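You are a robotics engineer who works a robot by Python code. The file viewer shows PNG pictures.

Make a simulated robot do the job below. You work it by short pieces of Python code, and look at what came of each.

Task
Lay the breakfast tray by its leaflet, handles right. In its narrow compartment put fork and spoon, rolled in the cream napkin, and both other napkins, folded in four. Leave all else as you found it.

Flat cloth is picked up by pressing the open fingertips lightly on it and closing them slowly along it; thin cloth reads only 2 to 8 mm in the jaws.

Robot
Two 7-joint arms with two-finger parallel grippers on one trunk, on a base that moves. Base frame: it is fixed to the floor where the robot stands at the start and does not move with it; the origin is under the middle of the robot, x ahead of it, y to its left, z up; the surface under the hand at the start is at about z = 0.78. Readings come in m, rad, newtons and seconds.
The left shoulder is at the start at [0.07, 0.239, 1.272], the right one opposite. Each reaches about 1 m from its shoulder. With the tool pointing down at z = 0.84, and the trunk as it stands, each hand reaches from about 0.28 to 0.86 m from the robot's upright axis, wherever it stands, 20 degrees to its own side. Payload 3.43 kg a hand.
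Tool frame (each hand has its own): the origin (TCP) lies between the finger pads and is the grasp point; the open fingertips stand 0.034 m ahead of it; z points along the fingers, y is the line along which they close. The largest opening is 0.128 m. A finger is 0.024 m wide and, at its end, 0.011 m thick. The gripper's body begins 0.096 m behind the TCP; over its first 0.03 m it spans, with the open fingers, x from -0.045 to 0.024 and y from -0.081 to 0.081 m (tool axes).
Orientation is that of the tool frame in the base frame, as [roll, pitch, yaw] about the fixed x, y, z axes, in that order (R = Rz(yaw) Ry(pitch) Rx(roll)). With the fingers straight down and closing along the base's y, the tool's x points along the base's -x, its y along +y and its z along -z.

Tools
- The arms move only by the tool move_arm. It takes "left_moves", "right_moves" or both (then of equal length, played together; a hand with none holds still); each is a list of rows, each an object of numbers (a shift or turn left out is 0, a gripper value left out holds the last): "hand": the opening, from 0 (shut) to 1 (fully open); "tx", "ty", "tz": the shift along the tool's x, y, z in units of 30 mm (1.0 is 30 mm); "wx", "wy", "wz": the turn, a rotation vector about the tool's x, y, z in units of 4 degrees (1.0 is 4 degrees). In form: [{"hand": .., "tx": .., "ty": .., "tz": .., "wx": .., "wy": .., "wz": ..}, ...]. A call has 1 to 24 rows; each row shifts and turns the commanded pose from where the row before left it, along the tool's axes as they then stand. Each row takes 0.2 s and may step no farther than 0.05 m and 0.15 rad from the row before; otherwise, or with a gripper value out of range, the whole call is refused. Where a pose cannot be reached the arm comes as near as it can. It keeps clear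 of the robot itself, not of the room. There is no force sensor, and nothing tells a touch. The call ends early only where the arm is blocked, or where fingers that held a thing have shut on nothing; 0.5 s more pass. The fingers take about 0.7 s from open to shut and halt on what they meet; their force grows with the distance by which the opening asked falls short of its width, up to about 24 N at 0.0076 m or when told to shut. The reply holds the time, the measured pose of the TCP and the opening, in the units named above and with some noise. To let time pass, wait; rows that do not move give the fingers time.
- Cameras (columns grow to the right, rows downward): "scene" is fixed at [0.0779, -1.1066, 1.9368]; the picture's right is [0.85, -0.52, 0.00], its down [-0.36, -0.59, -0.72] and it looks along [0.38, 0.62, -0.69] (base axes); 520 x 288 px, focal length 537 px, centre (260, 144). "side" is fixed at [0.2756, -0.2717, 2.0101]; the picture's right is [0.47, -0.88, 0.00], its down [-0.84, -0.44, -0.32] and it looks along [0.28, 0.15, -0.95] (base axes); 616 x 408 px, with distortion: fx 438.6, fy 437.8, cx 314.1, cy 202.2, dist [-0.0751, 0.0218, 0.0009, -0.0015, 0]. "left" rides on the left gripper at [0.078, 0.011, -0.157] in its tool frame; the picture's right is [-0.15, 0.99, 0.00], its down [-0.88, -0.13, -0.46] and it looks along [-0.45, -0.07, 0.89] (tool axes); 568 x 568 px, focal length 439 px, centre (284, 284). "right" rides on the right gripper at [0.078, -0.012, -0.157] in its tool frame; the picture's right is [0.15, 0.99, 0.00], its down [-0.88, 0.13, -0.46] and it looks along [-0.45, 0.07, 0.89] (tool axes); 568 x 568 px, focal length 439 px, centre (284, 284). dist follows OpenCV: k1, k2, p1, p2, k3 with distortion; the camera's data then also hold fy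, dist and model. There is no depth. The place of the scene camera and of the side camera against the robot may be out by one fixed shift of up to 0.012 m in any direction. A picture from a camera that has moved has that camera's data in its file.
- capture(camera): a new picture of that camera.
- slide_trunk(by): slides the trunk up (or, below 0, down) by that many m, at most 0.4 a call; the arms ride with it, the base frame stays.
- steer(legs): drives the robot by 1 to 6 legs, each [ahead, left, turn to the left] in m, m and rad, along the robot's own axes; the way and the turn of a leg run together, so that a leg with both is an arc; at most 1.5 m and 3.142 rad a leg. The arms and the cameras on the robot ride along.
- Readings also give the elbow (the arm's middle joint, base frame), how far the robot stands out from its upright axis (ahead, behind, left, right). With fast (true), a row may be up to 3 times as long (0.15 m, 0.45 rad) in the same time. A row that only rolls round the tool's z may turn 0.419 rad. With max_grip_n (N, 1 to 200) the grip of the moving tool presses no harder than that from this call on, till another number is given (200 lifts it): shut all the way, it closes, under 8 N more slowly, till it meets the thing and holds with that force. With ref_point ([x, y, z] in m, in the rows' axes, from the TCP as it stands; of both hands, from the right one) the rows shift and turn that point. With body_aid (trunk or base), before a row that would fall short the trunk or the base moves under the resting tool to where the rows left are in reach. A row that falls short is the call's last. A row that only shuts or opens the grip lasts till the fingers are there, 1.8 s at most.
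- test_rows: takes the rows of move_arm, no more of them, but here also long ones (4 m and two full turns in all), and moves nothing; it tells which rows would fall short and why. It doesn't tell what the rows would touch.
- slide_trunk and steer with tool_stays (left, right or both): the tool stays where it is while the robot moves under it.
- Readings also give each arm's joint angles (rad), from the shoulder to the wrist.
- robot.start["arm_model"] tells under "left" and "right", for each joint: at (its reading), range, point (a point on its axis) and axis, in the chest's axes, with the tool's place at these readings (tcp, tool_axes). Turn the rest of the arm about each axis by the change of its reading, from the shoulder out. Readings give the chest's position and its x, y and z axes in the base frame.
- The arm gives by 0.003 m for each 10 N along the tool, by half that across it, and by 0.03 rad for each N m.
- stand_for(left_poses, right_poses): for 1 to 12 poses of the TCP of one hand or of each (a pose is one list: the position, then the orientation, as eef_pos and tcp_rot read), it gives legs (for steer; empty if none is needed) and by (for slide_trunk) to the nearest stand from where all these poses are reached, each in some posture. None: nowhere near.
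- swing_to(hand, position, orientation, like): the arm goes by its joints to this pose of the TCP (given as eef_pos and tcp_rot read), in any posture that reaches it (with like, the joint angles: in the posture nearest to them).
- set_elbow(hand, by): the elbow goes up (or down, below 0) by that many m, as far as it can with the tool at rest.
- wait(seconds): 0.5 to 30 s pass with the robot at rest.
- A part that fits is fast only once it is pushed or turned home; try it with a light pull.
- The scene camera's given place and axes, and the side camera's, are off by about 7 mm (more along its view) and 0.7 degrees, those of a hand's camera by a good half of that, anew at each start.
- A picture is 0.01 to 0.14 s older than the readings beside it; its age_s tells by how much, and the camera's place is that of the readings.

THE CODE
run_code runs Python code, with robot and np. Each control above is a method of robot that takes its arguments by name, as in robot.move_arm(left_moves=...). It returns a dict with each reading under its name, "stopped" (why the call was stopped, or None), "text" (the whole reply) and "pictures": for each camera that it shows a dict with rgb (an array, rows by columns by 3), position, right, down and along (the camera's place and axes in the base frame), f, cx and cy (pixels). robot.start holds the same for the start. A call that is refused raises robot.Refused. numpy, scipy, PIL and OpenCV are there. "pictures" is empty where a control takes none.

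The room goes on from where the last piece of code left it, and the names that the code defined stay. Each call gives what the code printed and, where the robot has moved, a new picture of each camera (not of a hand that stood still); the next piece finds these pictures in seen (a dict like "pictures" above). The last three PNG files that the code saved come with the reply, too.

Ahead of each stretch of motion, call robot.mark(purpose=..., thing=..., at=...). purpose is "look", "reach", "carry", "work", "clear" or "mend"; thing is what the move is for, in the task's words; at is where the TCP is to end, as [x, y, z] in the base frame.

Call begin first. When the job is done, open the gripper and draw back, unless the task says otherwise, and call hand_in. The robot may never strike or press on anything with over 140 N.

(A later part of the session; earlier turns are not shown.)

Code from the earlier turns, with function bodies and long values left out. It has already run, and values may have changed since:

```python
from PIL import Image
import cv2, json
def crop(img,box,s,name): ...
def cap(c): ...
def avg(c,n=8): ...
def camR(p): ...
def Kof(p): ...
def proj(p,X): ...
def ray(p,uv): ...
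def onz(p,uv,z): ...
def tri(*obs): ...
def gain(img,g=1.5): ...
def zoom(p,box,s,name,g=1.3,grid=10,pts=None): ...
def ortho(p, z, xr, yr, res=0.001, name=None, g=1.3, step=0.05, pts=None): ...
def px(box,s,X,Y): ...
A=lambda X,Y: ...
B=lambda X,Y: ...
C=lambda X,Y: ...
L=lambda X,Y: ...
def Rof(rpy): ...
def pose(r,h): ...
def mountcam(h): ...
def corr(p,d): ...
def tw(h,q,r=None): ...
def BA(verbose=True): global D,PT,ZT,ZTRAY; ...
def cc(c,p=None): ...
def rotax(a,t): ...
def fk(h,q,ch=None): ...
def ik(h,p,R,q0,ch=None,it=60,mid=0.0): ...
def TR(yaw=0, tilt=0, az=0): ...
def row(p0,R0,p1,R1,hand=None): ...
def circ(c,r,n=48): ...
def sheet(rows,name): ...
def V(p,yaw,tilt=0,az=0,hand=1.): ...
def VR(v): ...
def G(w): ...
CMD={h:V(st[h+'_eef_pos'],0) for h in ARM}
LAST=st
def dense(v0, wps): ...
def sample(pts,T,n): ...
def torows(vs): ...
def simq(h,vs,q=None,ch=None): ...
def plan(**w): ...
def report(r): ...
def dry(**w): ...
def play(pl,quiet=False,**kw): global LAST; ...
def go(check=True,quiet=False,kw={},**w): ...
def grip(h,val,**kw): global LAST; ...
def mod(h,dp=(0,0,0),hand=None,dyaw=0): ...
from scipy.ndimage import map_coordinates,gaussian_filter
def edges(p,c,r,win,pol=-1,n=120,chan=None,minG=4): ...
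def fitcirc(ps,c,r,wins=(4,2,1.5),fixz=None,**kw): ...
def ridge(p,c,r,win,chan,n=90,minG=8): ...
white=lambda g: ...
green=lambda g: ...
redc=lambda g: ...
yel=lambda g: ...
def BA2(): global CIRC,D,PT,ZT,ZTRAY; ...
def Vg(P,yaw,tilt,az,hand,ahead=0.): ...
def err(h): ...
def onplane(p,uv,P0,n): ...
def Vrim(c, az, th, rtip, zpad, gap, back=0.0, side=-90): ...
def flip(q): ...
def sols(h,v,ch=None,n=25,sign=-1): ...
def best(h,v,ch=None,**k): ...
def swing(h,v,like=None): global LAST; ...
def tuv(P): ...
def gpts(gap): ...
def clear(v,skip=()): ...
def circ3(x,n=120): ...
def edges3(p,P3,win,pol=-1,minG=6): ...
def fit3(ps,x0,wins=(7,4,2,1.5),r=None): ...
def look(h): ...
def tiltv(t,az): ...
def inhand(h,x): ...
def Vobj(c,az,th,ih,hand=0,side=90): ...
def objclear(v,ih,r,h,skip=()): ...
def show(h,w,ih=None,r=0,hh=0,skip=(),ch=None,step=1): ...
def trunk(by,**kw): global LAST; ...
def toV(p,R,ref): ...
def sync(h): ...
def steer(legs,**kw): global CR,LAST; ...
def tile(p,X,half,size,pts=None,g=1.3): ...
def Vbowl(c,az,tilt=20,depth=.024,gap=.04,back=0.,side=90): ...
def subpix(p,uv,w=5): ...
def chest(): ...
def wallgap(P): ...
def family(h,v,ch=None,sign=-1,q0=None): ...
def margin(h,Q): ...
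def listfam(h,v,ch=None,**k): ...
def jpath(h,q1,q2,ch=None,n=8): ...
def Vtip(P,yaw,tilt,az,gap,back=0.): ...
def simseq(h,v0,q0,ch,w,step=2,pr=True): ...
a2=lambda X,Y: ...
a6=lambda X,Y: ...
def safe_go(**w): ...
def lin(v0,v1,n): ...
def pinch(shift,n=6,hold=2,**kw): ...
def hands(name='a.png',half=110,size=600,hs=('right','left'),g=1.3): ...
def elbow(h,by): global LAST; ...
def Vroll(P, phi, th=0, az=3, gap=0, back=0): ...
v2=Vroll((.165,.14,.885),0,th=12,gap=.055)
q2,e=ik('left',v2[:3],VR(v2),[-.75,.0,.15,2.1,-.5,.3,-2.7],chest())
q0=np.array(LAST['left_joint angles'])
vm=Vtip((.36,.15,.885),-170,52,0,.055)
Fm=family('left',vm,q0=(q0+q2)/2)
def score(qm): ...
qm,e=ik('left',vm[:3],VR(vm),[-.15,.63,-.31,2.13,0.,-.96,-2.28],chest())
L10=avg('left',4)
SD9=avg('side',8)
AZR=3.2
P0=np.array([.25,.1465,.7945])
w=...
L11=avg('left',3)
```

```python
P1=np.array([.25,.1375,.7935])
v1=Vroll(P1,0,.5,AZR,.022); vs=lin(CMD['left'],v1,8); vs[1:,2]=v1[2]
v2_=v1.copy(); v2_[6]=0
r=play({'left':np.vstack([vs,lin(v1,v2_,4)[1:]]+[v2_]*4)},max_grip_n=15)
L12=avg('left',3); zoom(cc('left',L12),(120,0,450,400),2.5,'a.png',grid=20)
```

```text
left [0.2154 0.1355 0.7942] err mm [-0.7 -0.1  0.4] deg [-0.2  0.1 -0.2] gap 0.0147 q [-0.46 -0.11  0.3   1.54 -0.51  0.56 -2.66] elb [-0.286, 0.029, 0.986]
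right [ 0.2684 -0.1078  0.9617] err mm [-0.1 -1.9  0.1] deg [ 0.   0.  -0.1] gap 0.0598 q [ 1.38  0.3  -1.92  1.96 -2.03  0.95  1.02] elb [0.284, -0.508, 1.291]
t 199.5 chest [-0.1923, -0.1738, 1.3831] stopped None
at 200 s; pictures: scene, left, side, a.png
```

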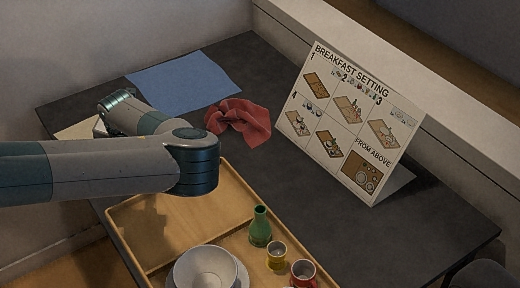

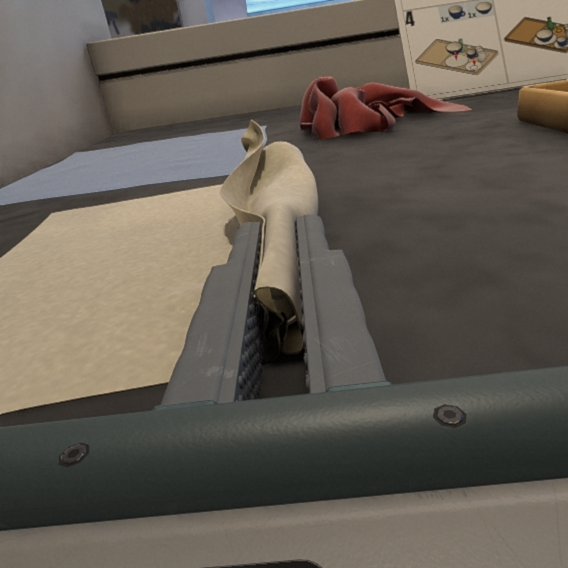

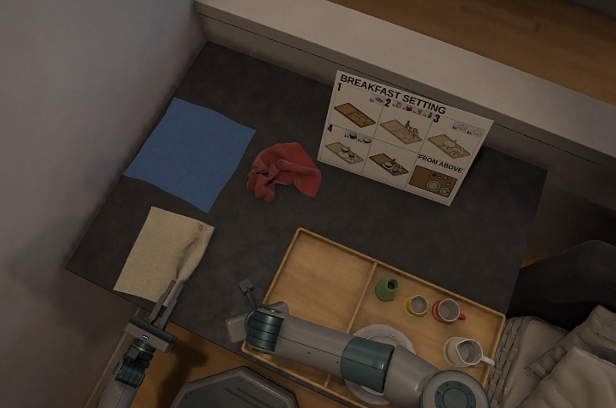

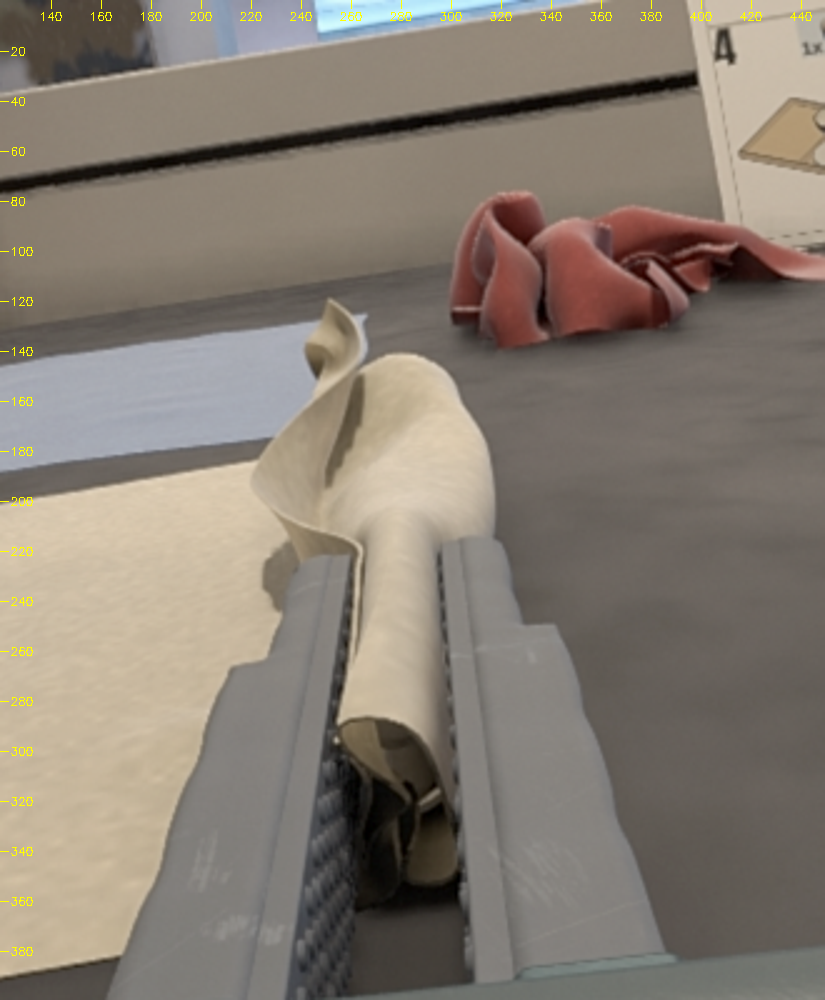

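```python
robot.mark(purpose='work',thing='fork and spoon rolled in the cream napkin',at=[.215,.205,.80])
def rollpose(phi,y,az,lift=0.,xt=.25,gap=.0147):
    f=np.radians(phi); c,s=abs(np.cos(f)),abs(np.sin(f))
    hthick=(gap/2+.019)*s+.013*c; hhead=np.hypot(.020*s,(.012 if np.cos(f)>0 else .013)*c)
    base=.7812+min(phi/60,1)*.003+lift
    z1=base+hthick; z2=base+hhead; th=np.degrees(np.arctan2(z1-z2,.15))
    return Vroll((xt,y,z1-(z1-z2)*.04/.15),phi,max(th,.5),az,0)
def rollseq(p0,p1,y0,rho,az0,daz,step=6,**k):
    ph=np.linspace(p0,p1,int(abs(p1-p0)/step)+1)
    return np.array([CMD['left']]+[rollpose(f,y0+rho*np.radians(f-p0),az0+daz*(f-p0)/180,**k) for f in ph[1:]])
vs=rollseq(0,180,.1375,.0225,AZR,-4,step=7.5)
Q,E,EL=simq('left',vs); print(E.max(),wallgap(EL).min(),Q[-1].round(2),vs[::4,:3].round(4))
r=play({'left':vs})
SDa=avg('side',8); ortho(cc('side',SDa),.79,(.10,.46),(.08,.38),.0005,'b.png',step=.02,g=1.4)
```

```text
2.5188474709235618e-05 0.191282523819578 [-0.45  0.51 -0.29  1.49  0.78  0.68 -0.32] [[0.2161 0.1356 0.7938]
 [0.2161 0.1478 0.8067]
 [0.2161 0.16   0.8131]
 [0.216  0.1721 0.8103]
 [0.2161 0.1843 0.8131]
 [0.2161 0.1965 0.8083]
 [0.216  0.2087 0.7975]]
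left [0.2146 0.2089 0.7967] err mm [-1.4  0.2 -0.8] deg [ 0.1  0.3 -0.1] gap 0.0063 q [-0.46  0.51 -0.3   1.49  0.79  0.69 -0.32] elb [-0.266, 0.266, 1.03]
right [ 0.2685 -0.1067  0.9616] err mm [ 0.  -0.8  0. ] deg [ 0.   0.  -0.1] gap 0.0598 q [ 1.38  0.3  -1.92  1.96 -2.03  0.95  1.02] elb [0.284, -0.508, 1.291]
t 205.4 chest [-0.192, -0.1724, 1.3833] stopped None
at 205 s; pictures: scene, left, side, b.png
```

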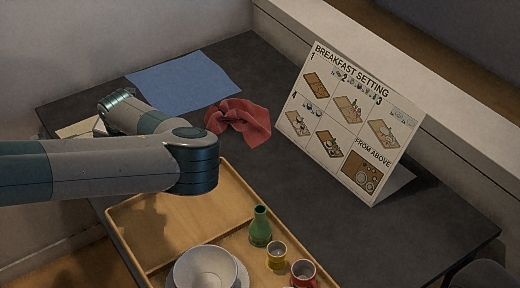

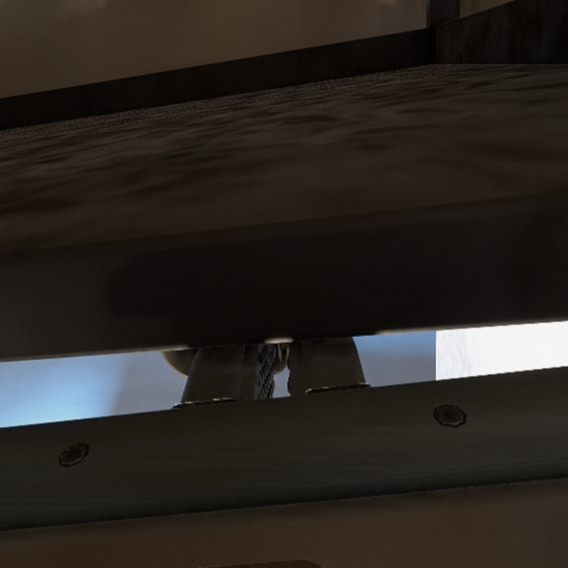

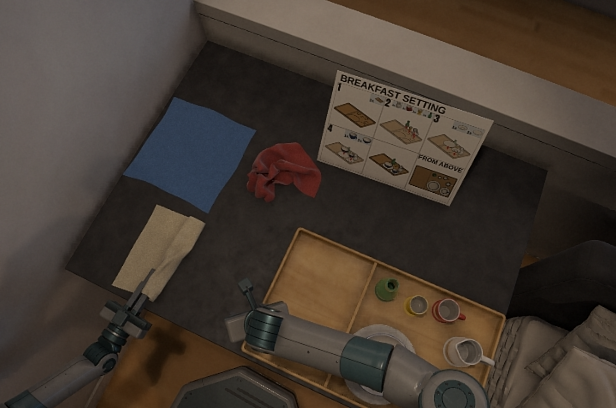

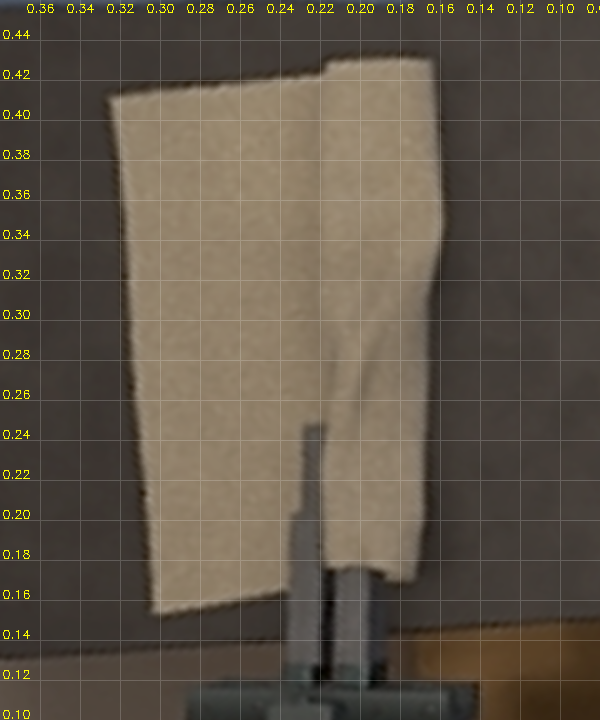

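```python
La=avg('left',4); Ra=avg('right',4)
zoom(cc('left',La),(140,300,400,420),4,'a.png',g=2.0,grid=20)
zoom(cc('side',SDa),(105,195,225,320),8,'b.png',g=1.2,grid=10)
```

```text
at 205 s; pictures: a.png, b.png
```

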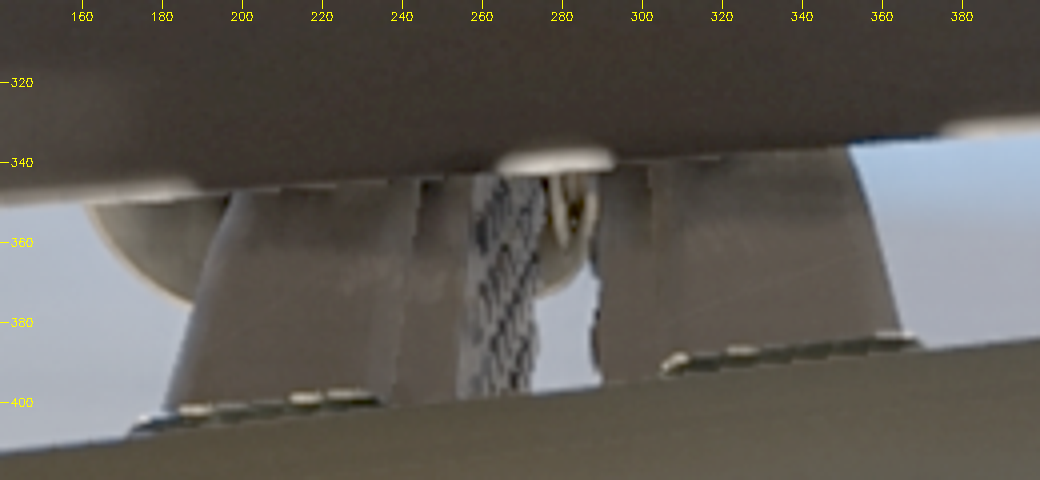

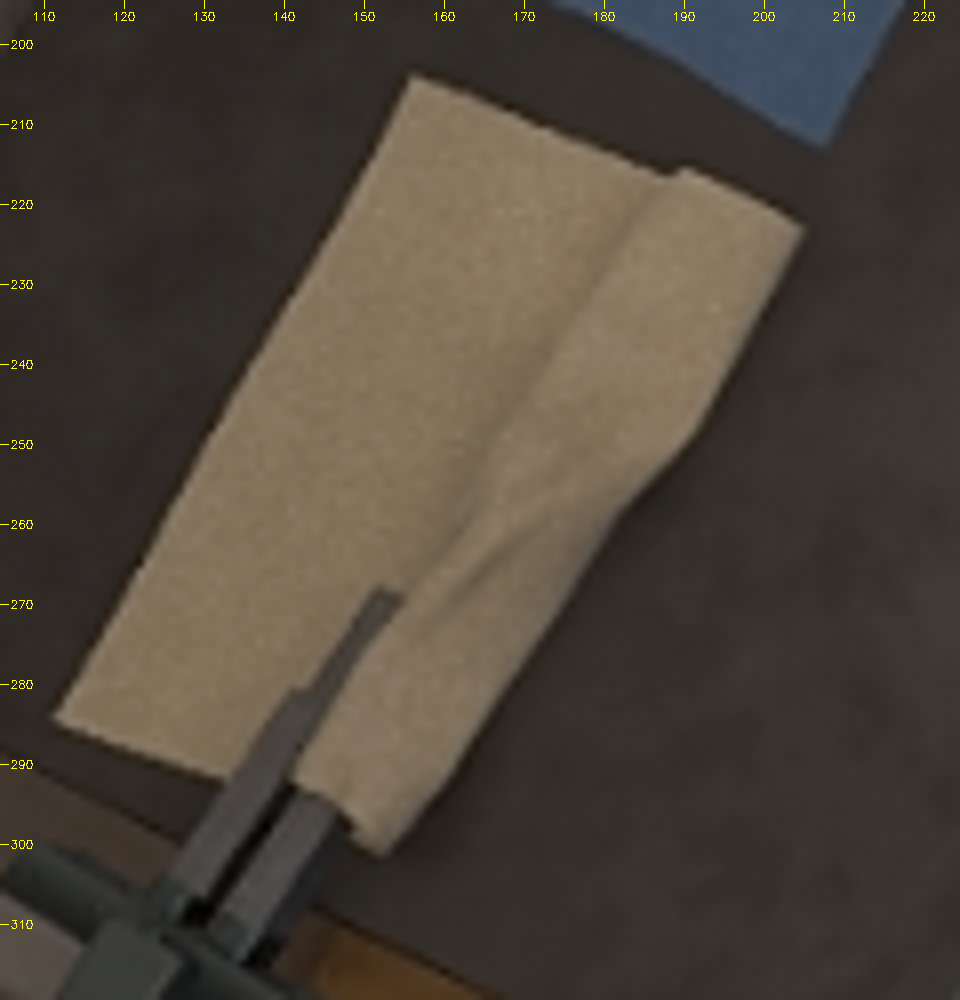

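```python
robot.mark(purpose='look',thing='cream napkin roll',at=[.32,.08,.89])
r=go(right=[(V((.32,.08,.895),268,42,88,.7),.2)])
Rb=avg('right',4); SCb=avg('scene',8)
zoom(cc('right',Rb),(0,0,568,300),2.5,'a.png',g=1.0,grid=20)
```

```text
left [0.2151 0.2095 0.797 ] err mm [-0.9  0.8 -0.5] deg [-0.2  0.1 -0. ] gap 0.0061 q [-0.46  0.51 -0.3   1.49  0.78  0.69 -0.32] elb [-0.266, 0.267, 1.029]
right [0.3206 0.0799 0.895 ] err mm [ 0.6 -0.1  0. ] deg [0.1 0.1 0.1] gap 0.0899 q [ 1.26 -0.02 -2.04  1.4  -1.88  0.34  0.06] elb [0.278, -0.373, 1.238]
t 207.5 chest [-0.1918, -0.1714, 1.3824] stopped None
at 208 s; pictures: scene, right, left, side, a.png
```

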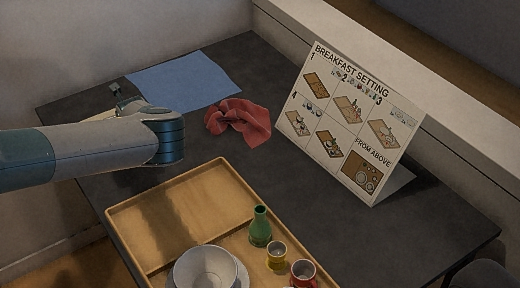

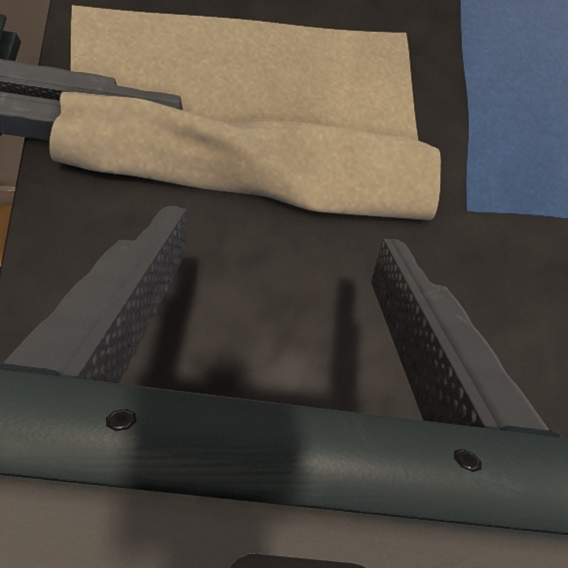

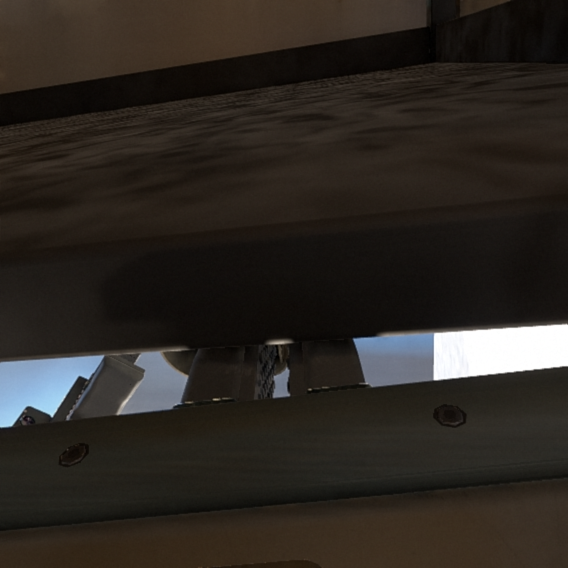

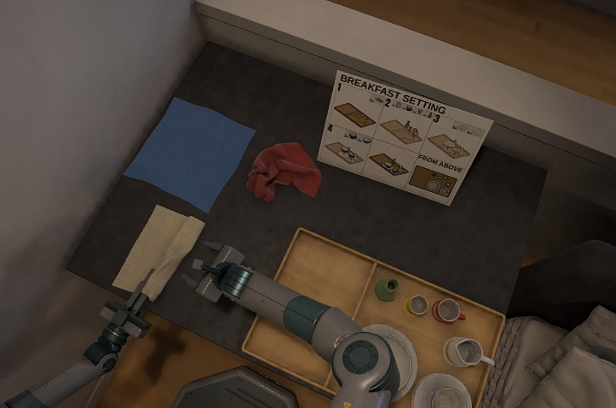

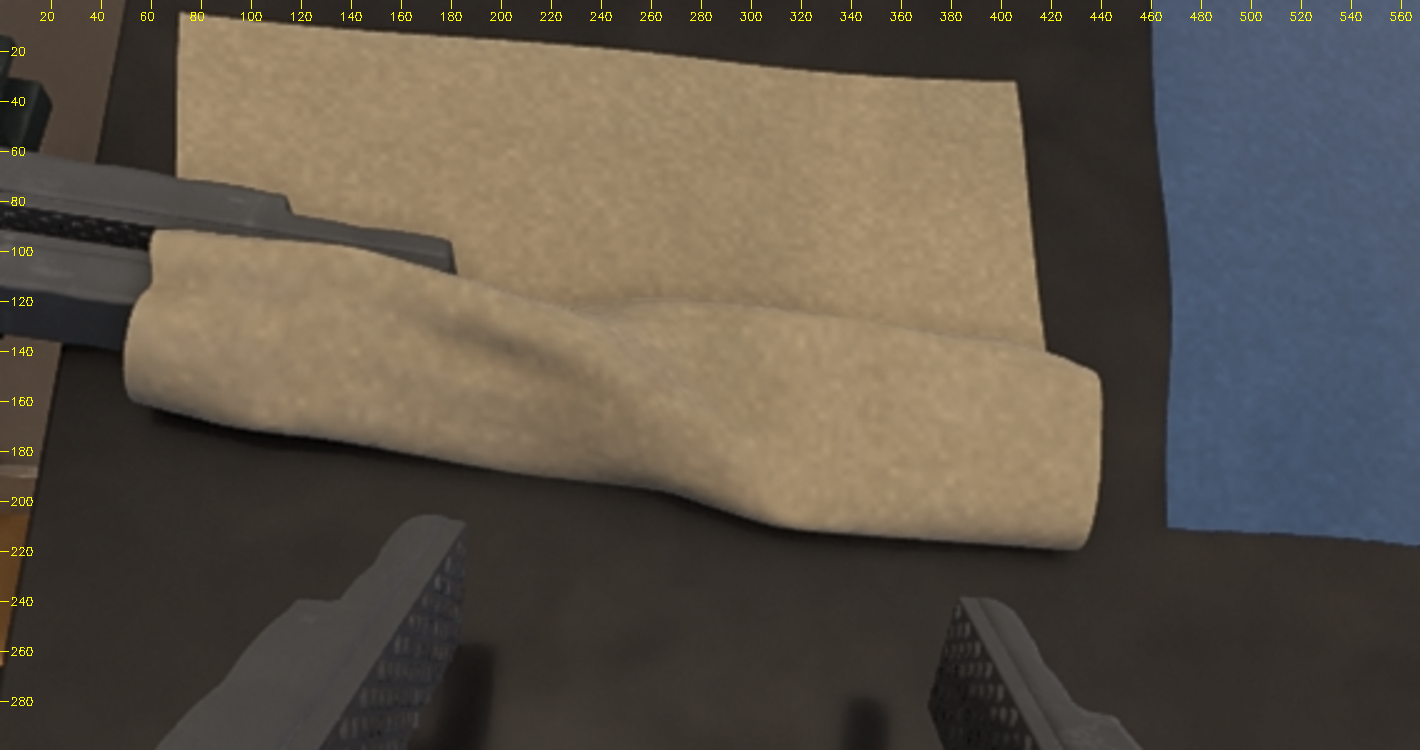

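```python
r=go(right=[(mod('right',(-.04,0,0)),.12)],quiet=True)
Rc=avg('right',6)
def sweep(ps,xr,yr,zs,res=.001,win=9,name='a.png',zr=None):
    ims=[]
    for p in ps:
        g=p['rgb'].astype(np.float32).mean(2); g=(gaussian_filter(g,.7)-gaussian_filter(g,4)); ims.append(g)
    xs=np.arange(xr[1],xr[0],-res); ys=np.arange(yr[1],yr[0],-res); vol=[]
    for z in zs:
        X=np.stack(np.broadcast_arrays(xs[:,None],ys[None,:],z),-1); W=[]
        for p,g in zip(ps,ims):
            uv=proj(p,X).astype(np.float32); w=cv2.remap(g,uv[...,0],uv[...,1],cv2.INTER_LINEAR); W.append(w/np.sqrt(gaussian_filter(w*w,win/2)+.3))
        vol.append(np.mean([gaussian_filter(W[i]*W[j],win/2.5) for i in range(len(W)) for j in range(i)],0))
    vol=np.array(vol); Z=zs[vol.argmax(0)]; Cf=vol.max(0); zr=zr or (zs[0],zs[-1])
    a=cv2.applyColorMap(np.clip((Z-zr[0])/(zr[1]-zr[0])*255,0,255).astype(np.uint8),cv2.COLORMAP_TURBO)[...,::-1].copy(); a[Cf<.25]=0
    s=max(1,int(800/max(a.shape[:2]))); a=cv2.resize(a,None,fx=s,fy=s,interpolation=cv2.INTER_NEAREST)
    for x in np.arange(np.ceil(xr[0]/.02)*.02,xr[1],.02): cv2.putText(a,'-%.2f'%x,(0,int((xr[1]-x)/res*s)+4),0,.4,(255,255,255),1)
    for y in np.arange(np.ceil(yr[0]/.02)*.02,yr[1],.02): cv2.putText(a,'|%.2f'%y,(int((yr[1]-y)/res*s),12),0,.4,(255,255,255),1)
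    Image.fromarray(a).save(name); return xs,ys,Z,Cf
xs,ys,Z,Cf=sweep([cc('right',Rb),cc('right',Rc)],(.15,.45),(.14,.30),np.arange(.772,.835,.001))
for x in(.19,.23,.26,.29,.32,.345,.37,.395,.42):
    i=np.argmin(abs(xs-x)); print(x,[int(round((Z[i,np.argmin(abs(ys-y))]-.778)*1e3)) for y in np.arange(.25,.149,-.01)])
```

```text
0.19 [3, -5, 9, 22, 36, 48, 29, -6, 11, 32, 47]
0.23 [-6, 3, 13, 26, 40, 54, 25, -6, 8, 29, 49]
0.26 [-1, 0, 3, -6, 4, 21, 18, 32, 5, 25, 46]
0.29 [-4, 4, 1, 14, 25, 31, 29, 30, 3, 24, 44]
0.32 [4, -4, 7, 18, 25, 23, 19, 26, -1, 19, 37]
0.345 [-1, -3, 9, 22, 36, 51, 25, 20, -6, 12, 33]
0.37 [2, -1, 8, 22, 34, 27, 21, 21, -6, 12, 34]
0.395 [-5, 2, 10, 21, 28, 26, 28, 24, -6, 15, 37]
0.42 [3, 4, 9, 19, 31, 38, 35, 19, -5, 15, 29]
at 208 s; pictures: scene, right, left, side, a.png
```

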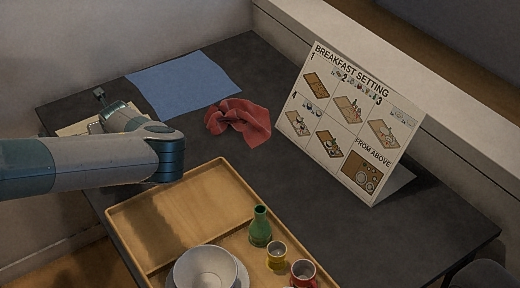

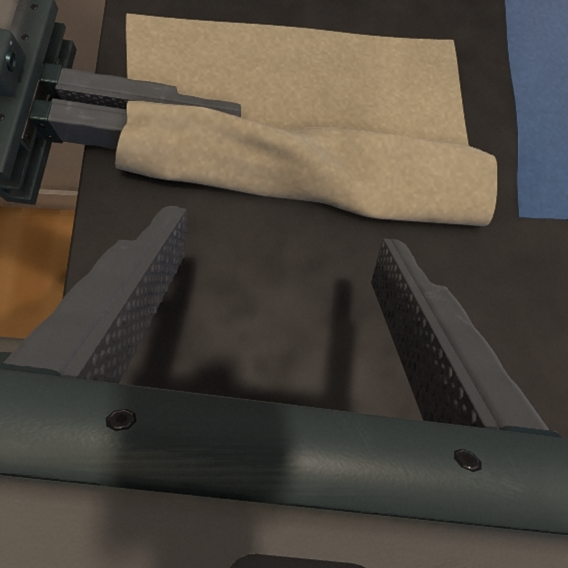

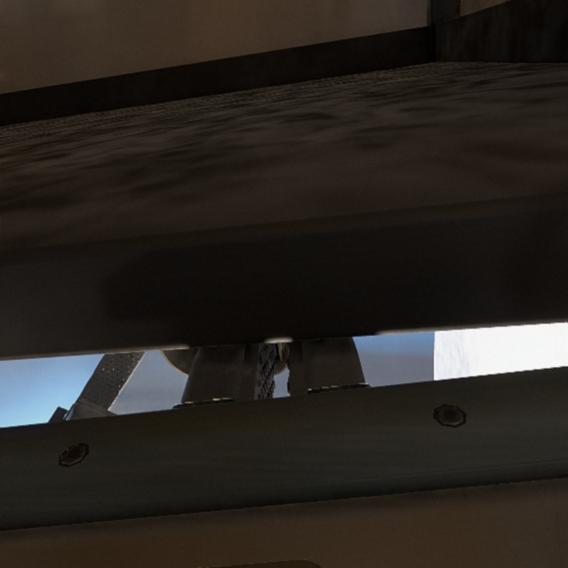

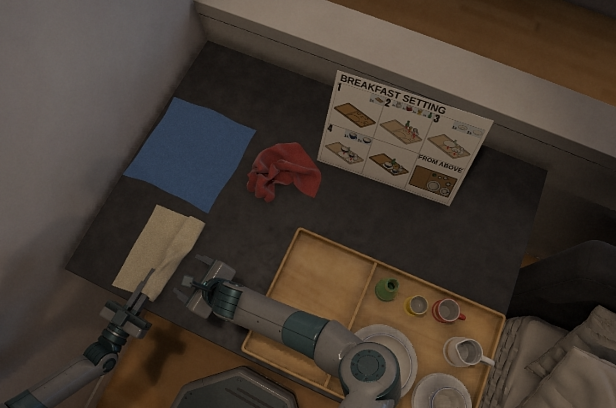

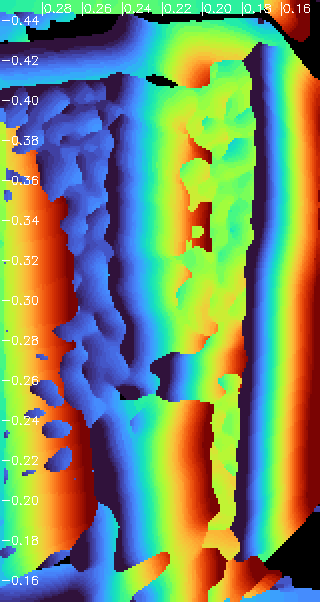

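```python
def stereo(p0,p1,box,zs,sig=5,step=3):
    us,vs=np.meshgrid(np.arange(box[0],box[2]),np.arange(box[1],box[3])); uv=np.c_[us.ravel(),vs.ravel()].astype(float); d=ray(p0,uv)
    b=camR(p0)@(p1['position']-p0['position']); b=b[:2]/np.linalg.norm(b[:2])
    def feat(g):
        g=np.log(g+8); gx=gaussian_filter(g,1.,order=(0,1))*b[0]+gaussian_filter(g,1.,order=(1,0))*b[1]; gx=gx-gaussian_filter(gx,3); return np.tanh(gx/.008)
    g0=p0['rgb'].astype(np.float32).mean(2); g1=p1['rgb'].astype(np.float32).mean(2); f0=feat(g0[box[1]:box[3],box[0]:box[2]]); vol=[]
    for z in zs:
        X=p0['position']+d*((z-p0['position'][2])/d[:,2])[:,None]; q=proj(p1,X).astype(np.float32).reshape(us.shape+(2,))
        f1=feat(cv2.remap(g1,q[...,0],q[...,1],cv2.INTER_CUBIC)); vol.append(gaussian_filter(f0*f1,sig)/np.sqrt(gaussian_filter(f0*f0,sig)*gaussian_filter(f1*f1,sig)+1e-6))
    vol=np.array(vol); Z=zs[vol.argmax(0)]; Cf=vol.max(0)
    X=p0['position']+d*((Z.ravel()-p0['position'][2])/d[:,2])[:,None]
    return X.reshape(us.shape+(3,)),Cf
def hmap(p0,box,X,Cf,zr,name,s=2,thr=.45):
    a=cv2.applyColorMap(np.clip((X[...,2]-zr[0])/(zr[1]-zr[0])*255,0,255).astype(np.uint8),cv2.COLORMAP_TURBO)[...,::-1].copy(); im=p0['rgb'][box[1]:box[3],box[0]:box[2]]; a[Cf<thr]=im[Cf<thr]//2
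    Image.fromarray(cv2.resize(a,None,fx=s,fy=s,interpolation=cv2.INTER_NEAREST)).save(name)
box=(30,0,470,240); X,Cf=stereo(cc('right',Rb),cc('right',Rc),box,np.arange(.772,.835,.0005),sig=4); hmap(cc('right',Rb),box,X,Cf,(.778,.823),'a.png')
Pn=X[Cf>.5]
def prof(Pn,xs,ys):
    print('   y',np.round(ys,3).tolist())
    for x in xs:
        o=[]
        for y in ys:
            m=(abs(Pn[:,0]-x)<.005)&(abs(Pn[:,1]-y)<.0025); o.append(int(round((np.median(Pn[m,2])-.778)*1e3)) if m.sum()>8 else None)
        print(x,o)
prof(Pn,(.19,.21,.23,.25,.27,.29,.31,.33,.35,.37,.39,.41),np.arange(.24,.159,-.008))
```

```text
y [0.24, 0.232, 0.224, 0.216, 0.208, 0.2, 0.192, 0.184, 0.176, 0.168, 0.16]
0.19 [None, None, 27, 37, 38, 35, 33, 31, 24, 16, 17]
0.21 [None, 22, 22, None, 35, 33, 29, 25, 18, -2, 25]
0.23 [None, None, 26, 37, 36, 31, 27, 23, 18, 17, 29]
0.25 [0, 4, 19, None, 33, 33, 26, 22, 15, 11, 26]
0.27 [-1, -2, None, None, 32, 33, 28, 22, 13, 7, None]
0.29 [-1, 0, None, None, 27, 31, 31, 27, 17, 12, None]
0.31 [-1, None, None, 23, 24, 24, 26, 28, 23, 15, 15]
0.33 [-1, None, None, None, 26, 25, 21, 21, 21, 17, 12]
0.35 [-1, None, None, None, 30, 29, 25, 22, 18, 16, 16]
0.37 [-1, None, None, None, 29, 27, 23, 21, 19, 16, None]
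0.39 [-1, None, None, 28, 28, 27, 25, 23, 20, 17, None]
0.41 [1, None, None, None, 28, 28, 26, 24, 22, 16, None]
at 208 s; pictures: a.png
```

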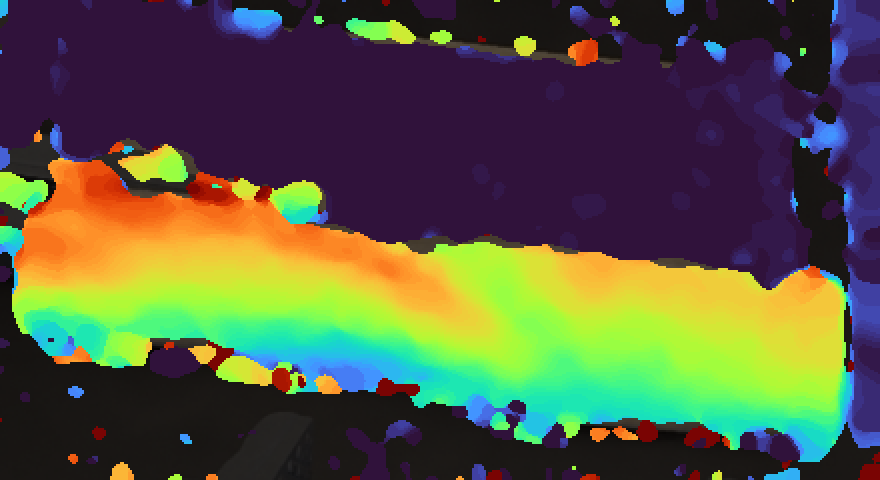

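```python
robot.mark(purpose='work',thing='fork and spoon rolled in the cream napkin',at=[.215,.225,.80])
ph=np.linspace(180,360,25)[1:]
vs=np.array([CMD['left']]+[Vroll((.25,.2082+.016*(f-180)/180,np.interp(f,[180,215,300,360],[.7975,.809,.810,.802])),f,np.interp(f,[180,230,360],[.5,1,0]),np.interp(f,[180,360],[-.8,.5]),0) for f in ph])
Q,E,EL=simq('left',vs); print(E.max(),wallgap(EL).min(),Q[-1].round(2)); assert wallgap(EL).min()>.1
r=play({'left':vs})
Rd=avg('right',4); Ld=avg('left',4)
zoom(cc('right',Rd),(60,0,568,260),2.5,'a.png',g=1.0,grid=20); zoom(cc('left',Ld),(100,60,450,400),2.5,'b.png',grid=20)
```

```text
0.00019201054235955058 0.11617185020229959 [-0.29  0.76 -0.74  1.49  1.27  0.99  2.58]
left [0.2154 0.2237 0.8018] err mm [-0.6 -0.2 -0.2] deg [ 0.2 -0.1 -0.1] gap 0.0059 q [-0.3   0.76 -0.74  1.49  1.26  1.    2.58] elb [-0.2, 0.344, 1.063]
right [0.2795 0.0795 0.8955] err mm [-0.5 -0.5  0.5] deg [0.1 0.1 0.1] gap 0.0899 q [ 1.19  0.02 -1.96  1.52 -2.15  0.46  0.26] elb [0.2689, -0.389, 1.211]
t 214.5 chest [-0.1917, -0.1713, 1.3825] stopped None
at 214 s; pictures: scene, left, side, a.png, b.png
```

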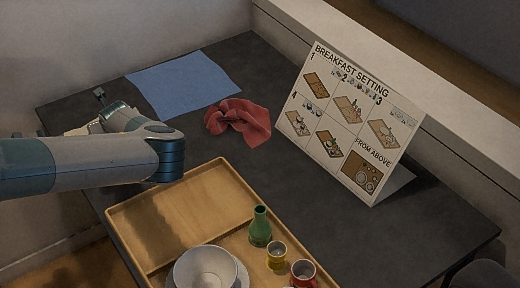

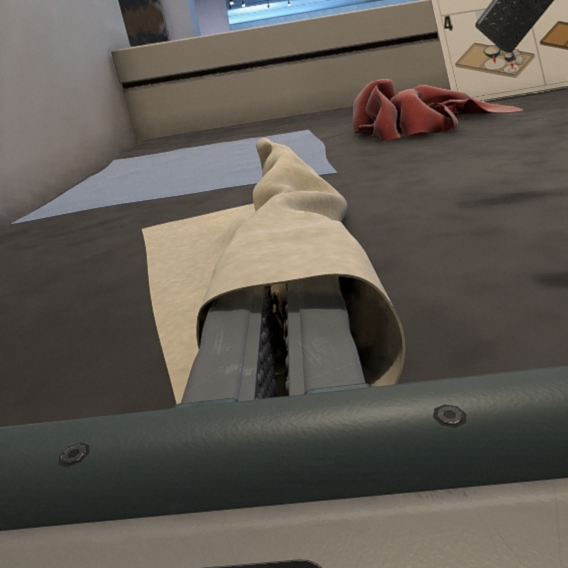

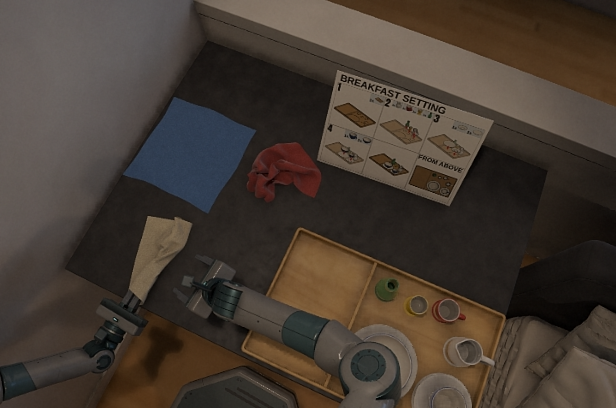

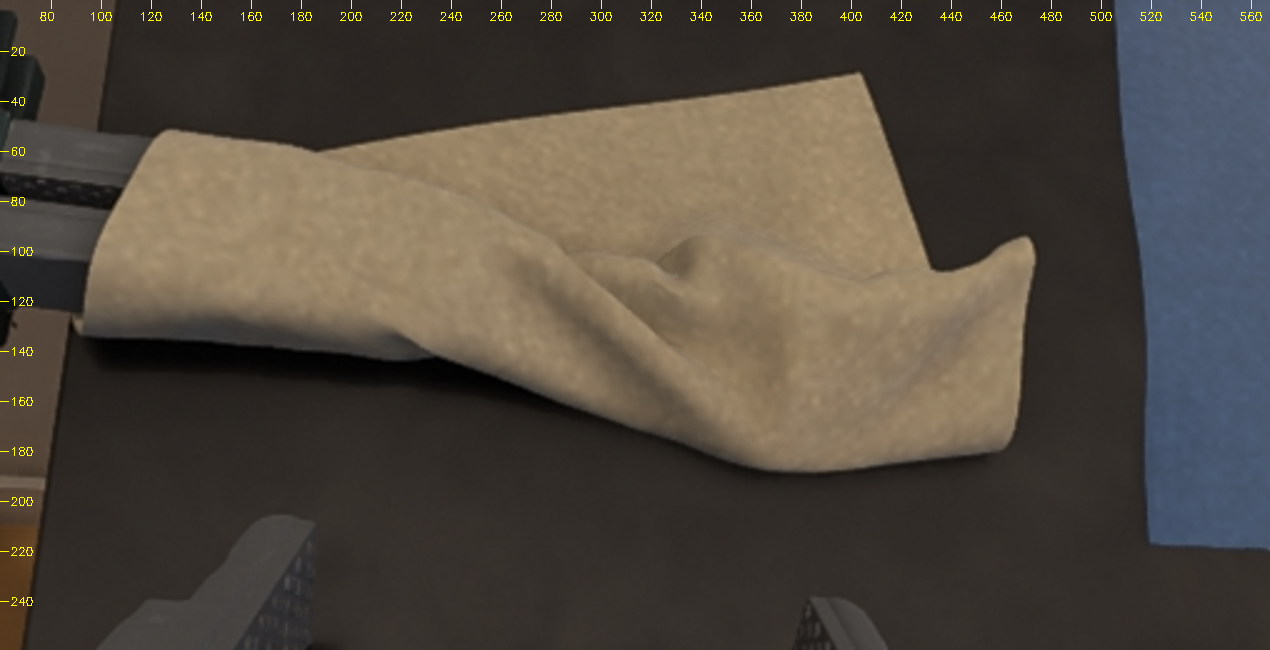

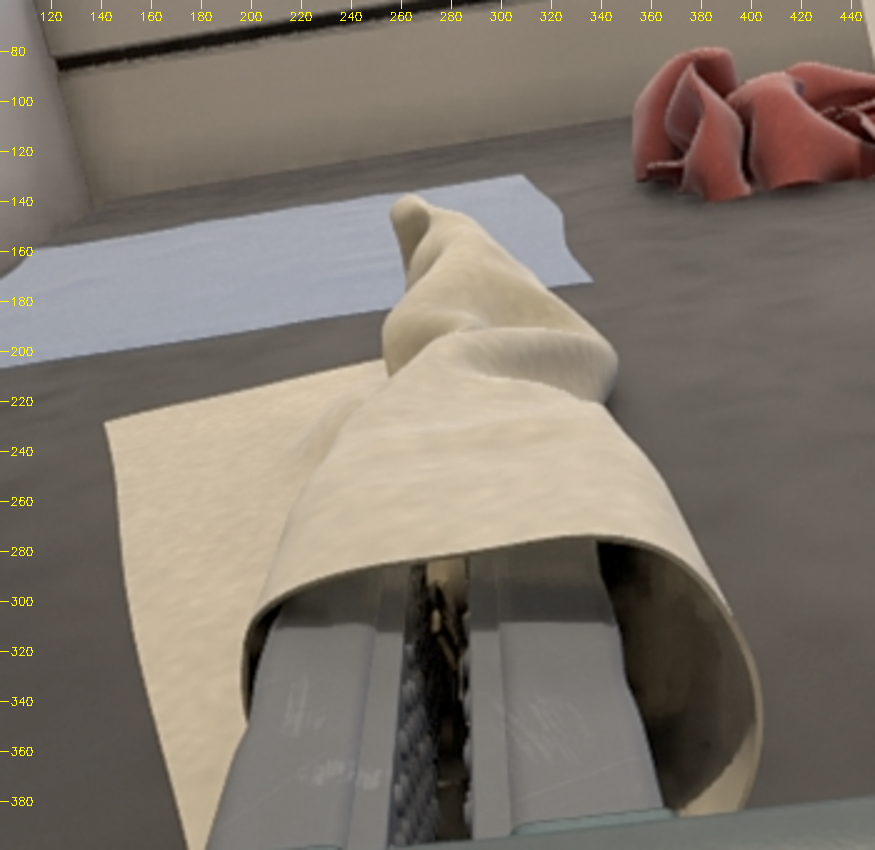

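```python
import inspect
pl_=cc('left',avg('left',2)); pr_=cc('right',avg('right',2)); ps_=cc('side',avg('side',3)); pc_=cc('scene',avg('scene',3))
sheet([[gain(pl_['rgb'],1.2),gain(pr_['rgb'],1.2)]],'a.png')
zoom(ps_,(0,0,616,408),2,'b.png',grid=50)
zoom(pc_,(0,0,520,288),2.4,'c.png',grid=50)
print(CMD, chest())
print(LAST['text'])
```

```text
{'left': array([  0.21600129,   0.2239033 ,   0.802     , 180.5       ,
        89.99657308,   0.78538819,   0.        ]), 'right': array([2.80000000e-01, 8.00000000e-02, 8.95000000e-01, 2.68000000e+02,
       1.46577886e+00, 4.19744147e+01, 7.00000000e-01])} [-0.1917 -0.1713  1.3825]
t: 214.5
left_eef_pos: [0.2154, 0.2237, 0.8018]
left_tcp_rot: [-1.049, -1.566, -2.086]
left_finger_gap: 0.0059
left_joint angles: [-0.297, 0.757, -0.745, 1.492, 1.258, 0.995, 2.585]
left_elbow: [-0.2, 0.344, 1.063]
right_eef_pos: [0.2795, 0.0795, 0.8955]
right_tcp_rot: [-3.14, -0.735, 1.536]
right_finger_gap: 0.0899
right_joint angles: [1.189, 0.017, -1.962, 1.518, -2.154, 0.457, 0.262]
right_elbow: [0.2689, -0.389, 1.211]
left joints allow a turn about the tool's z of: [6.283, -0.349]
trunk travel left (down, up): [-0.863, 0.077]
robot x, y, heading: [-0.1938, -0.1771, 0.001]
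stands out: [0.55, 0.3, 0.61, 0.31]
chest position: [-0.1917, -0.1713, 1.3825]
chest axes: [[1.0, 0.0035, -0.0026], [-0.0035, 1.0, -0.0018], [0.0026, 0.0018, 1.0]]
at 214 s; pictures: a.png, b.png, c.png
```

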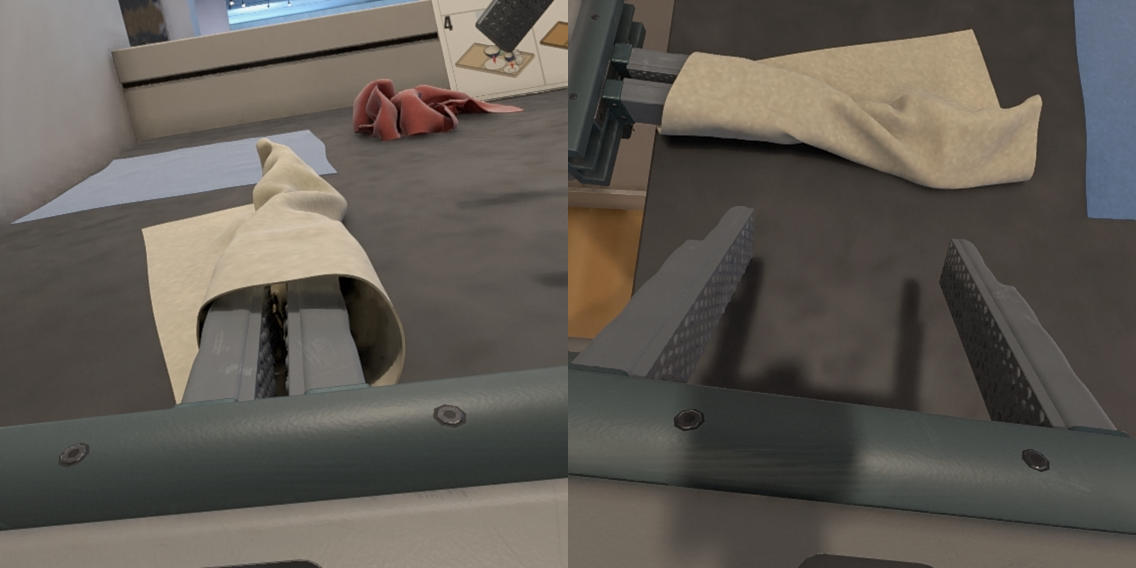

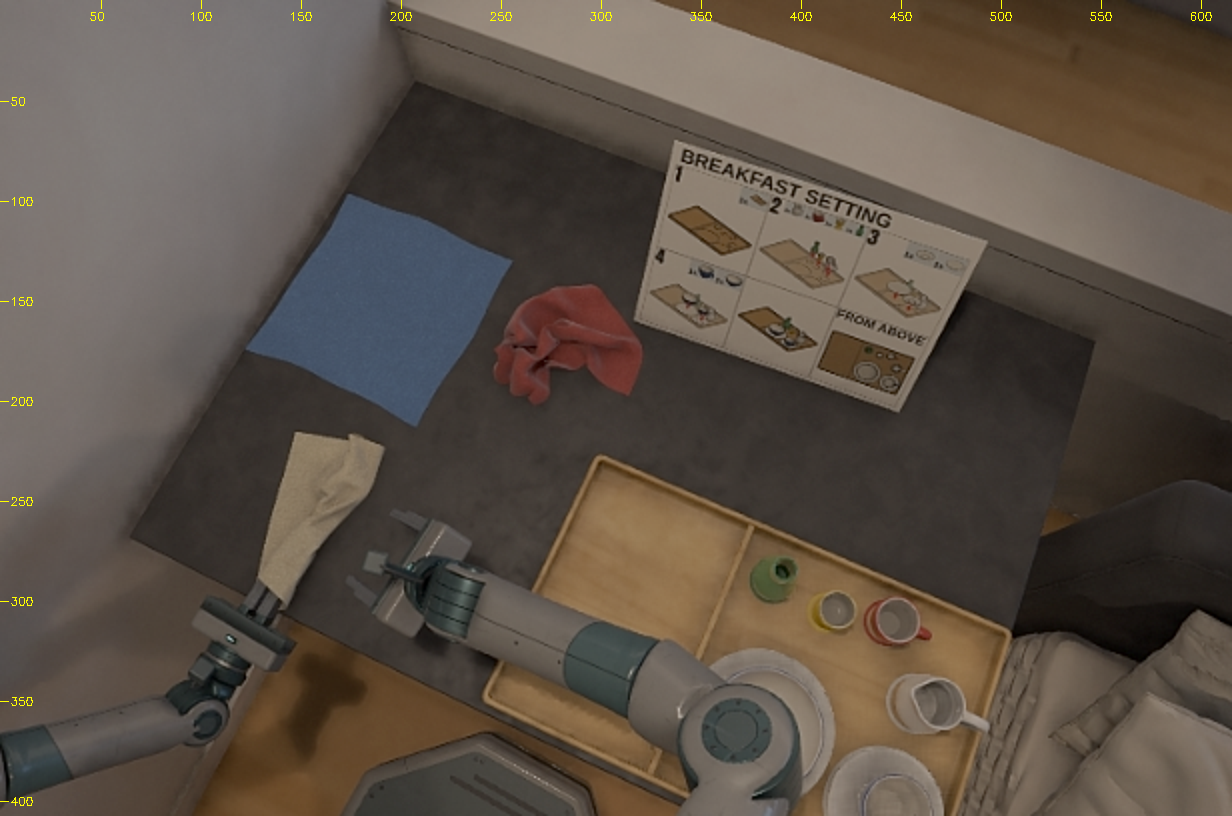

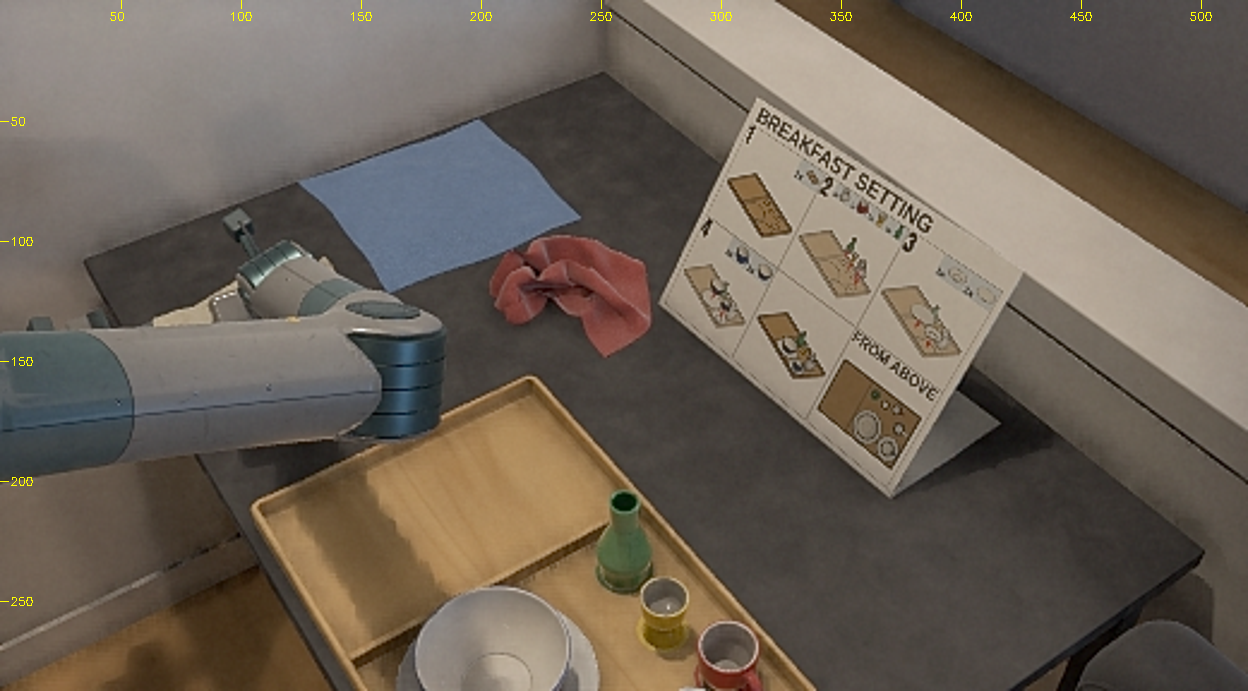

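```python
zoom(pr_,(60,0,500,220),3,'a.png',grid=20)
zoom(pl_,(120,120,430,420),3.2,'b.png',grid=20)
a=ortho(ps_,0.78,(0.10,0.50),(0.10,0.36),0.0005,'c.png',g=1.6)
print(pr_['position'],pl_['position'])
```

```text
[0.26728426 0.03262051 1.06443195] [0.06187862 0.2106425  0.87548151]
at 214 s; pictures: a.png, b.png, c.png
```

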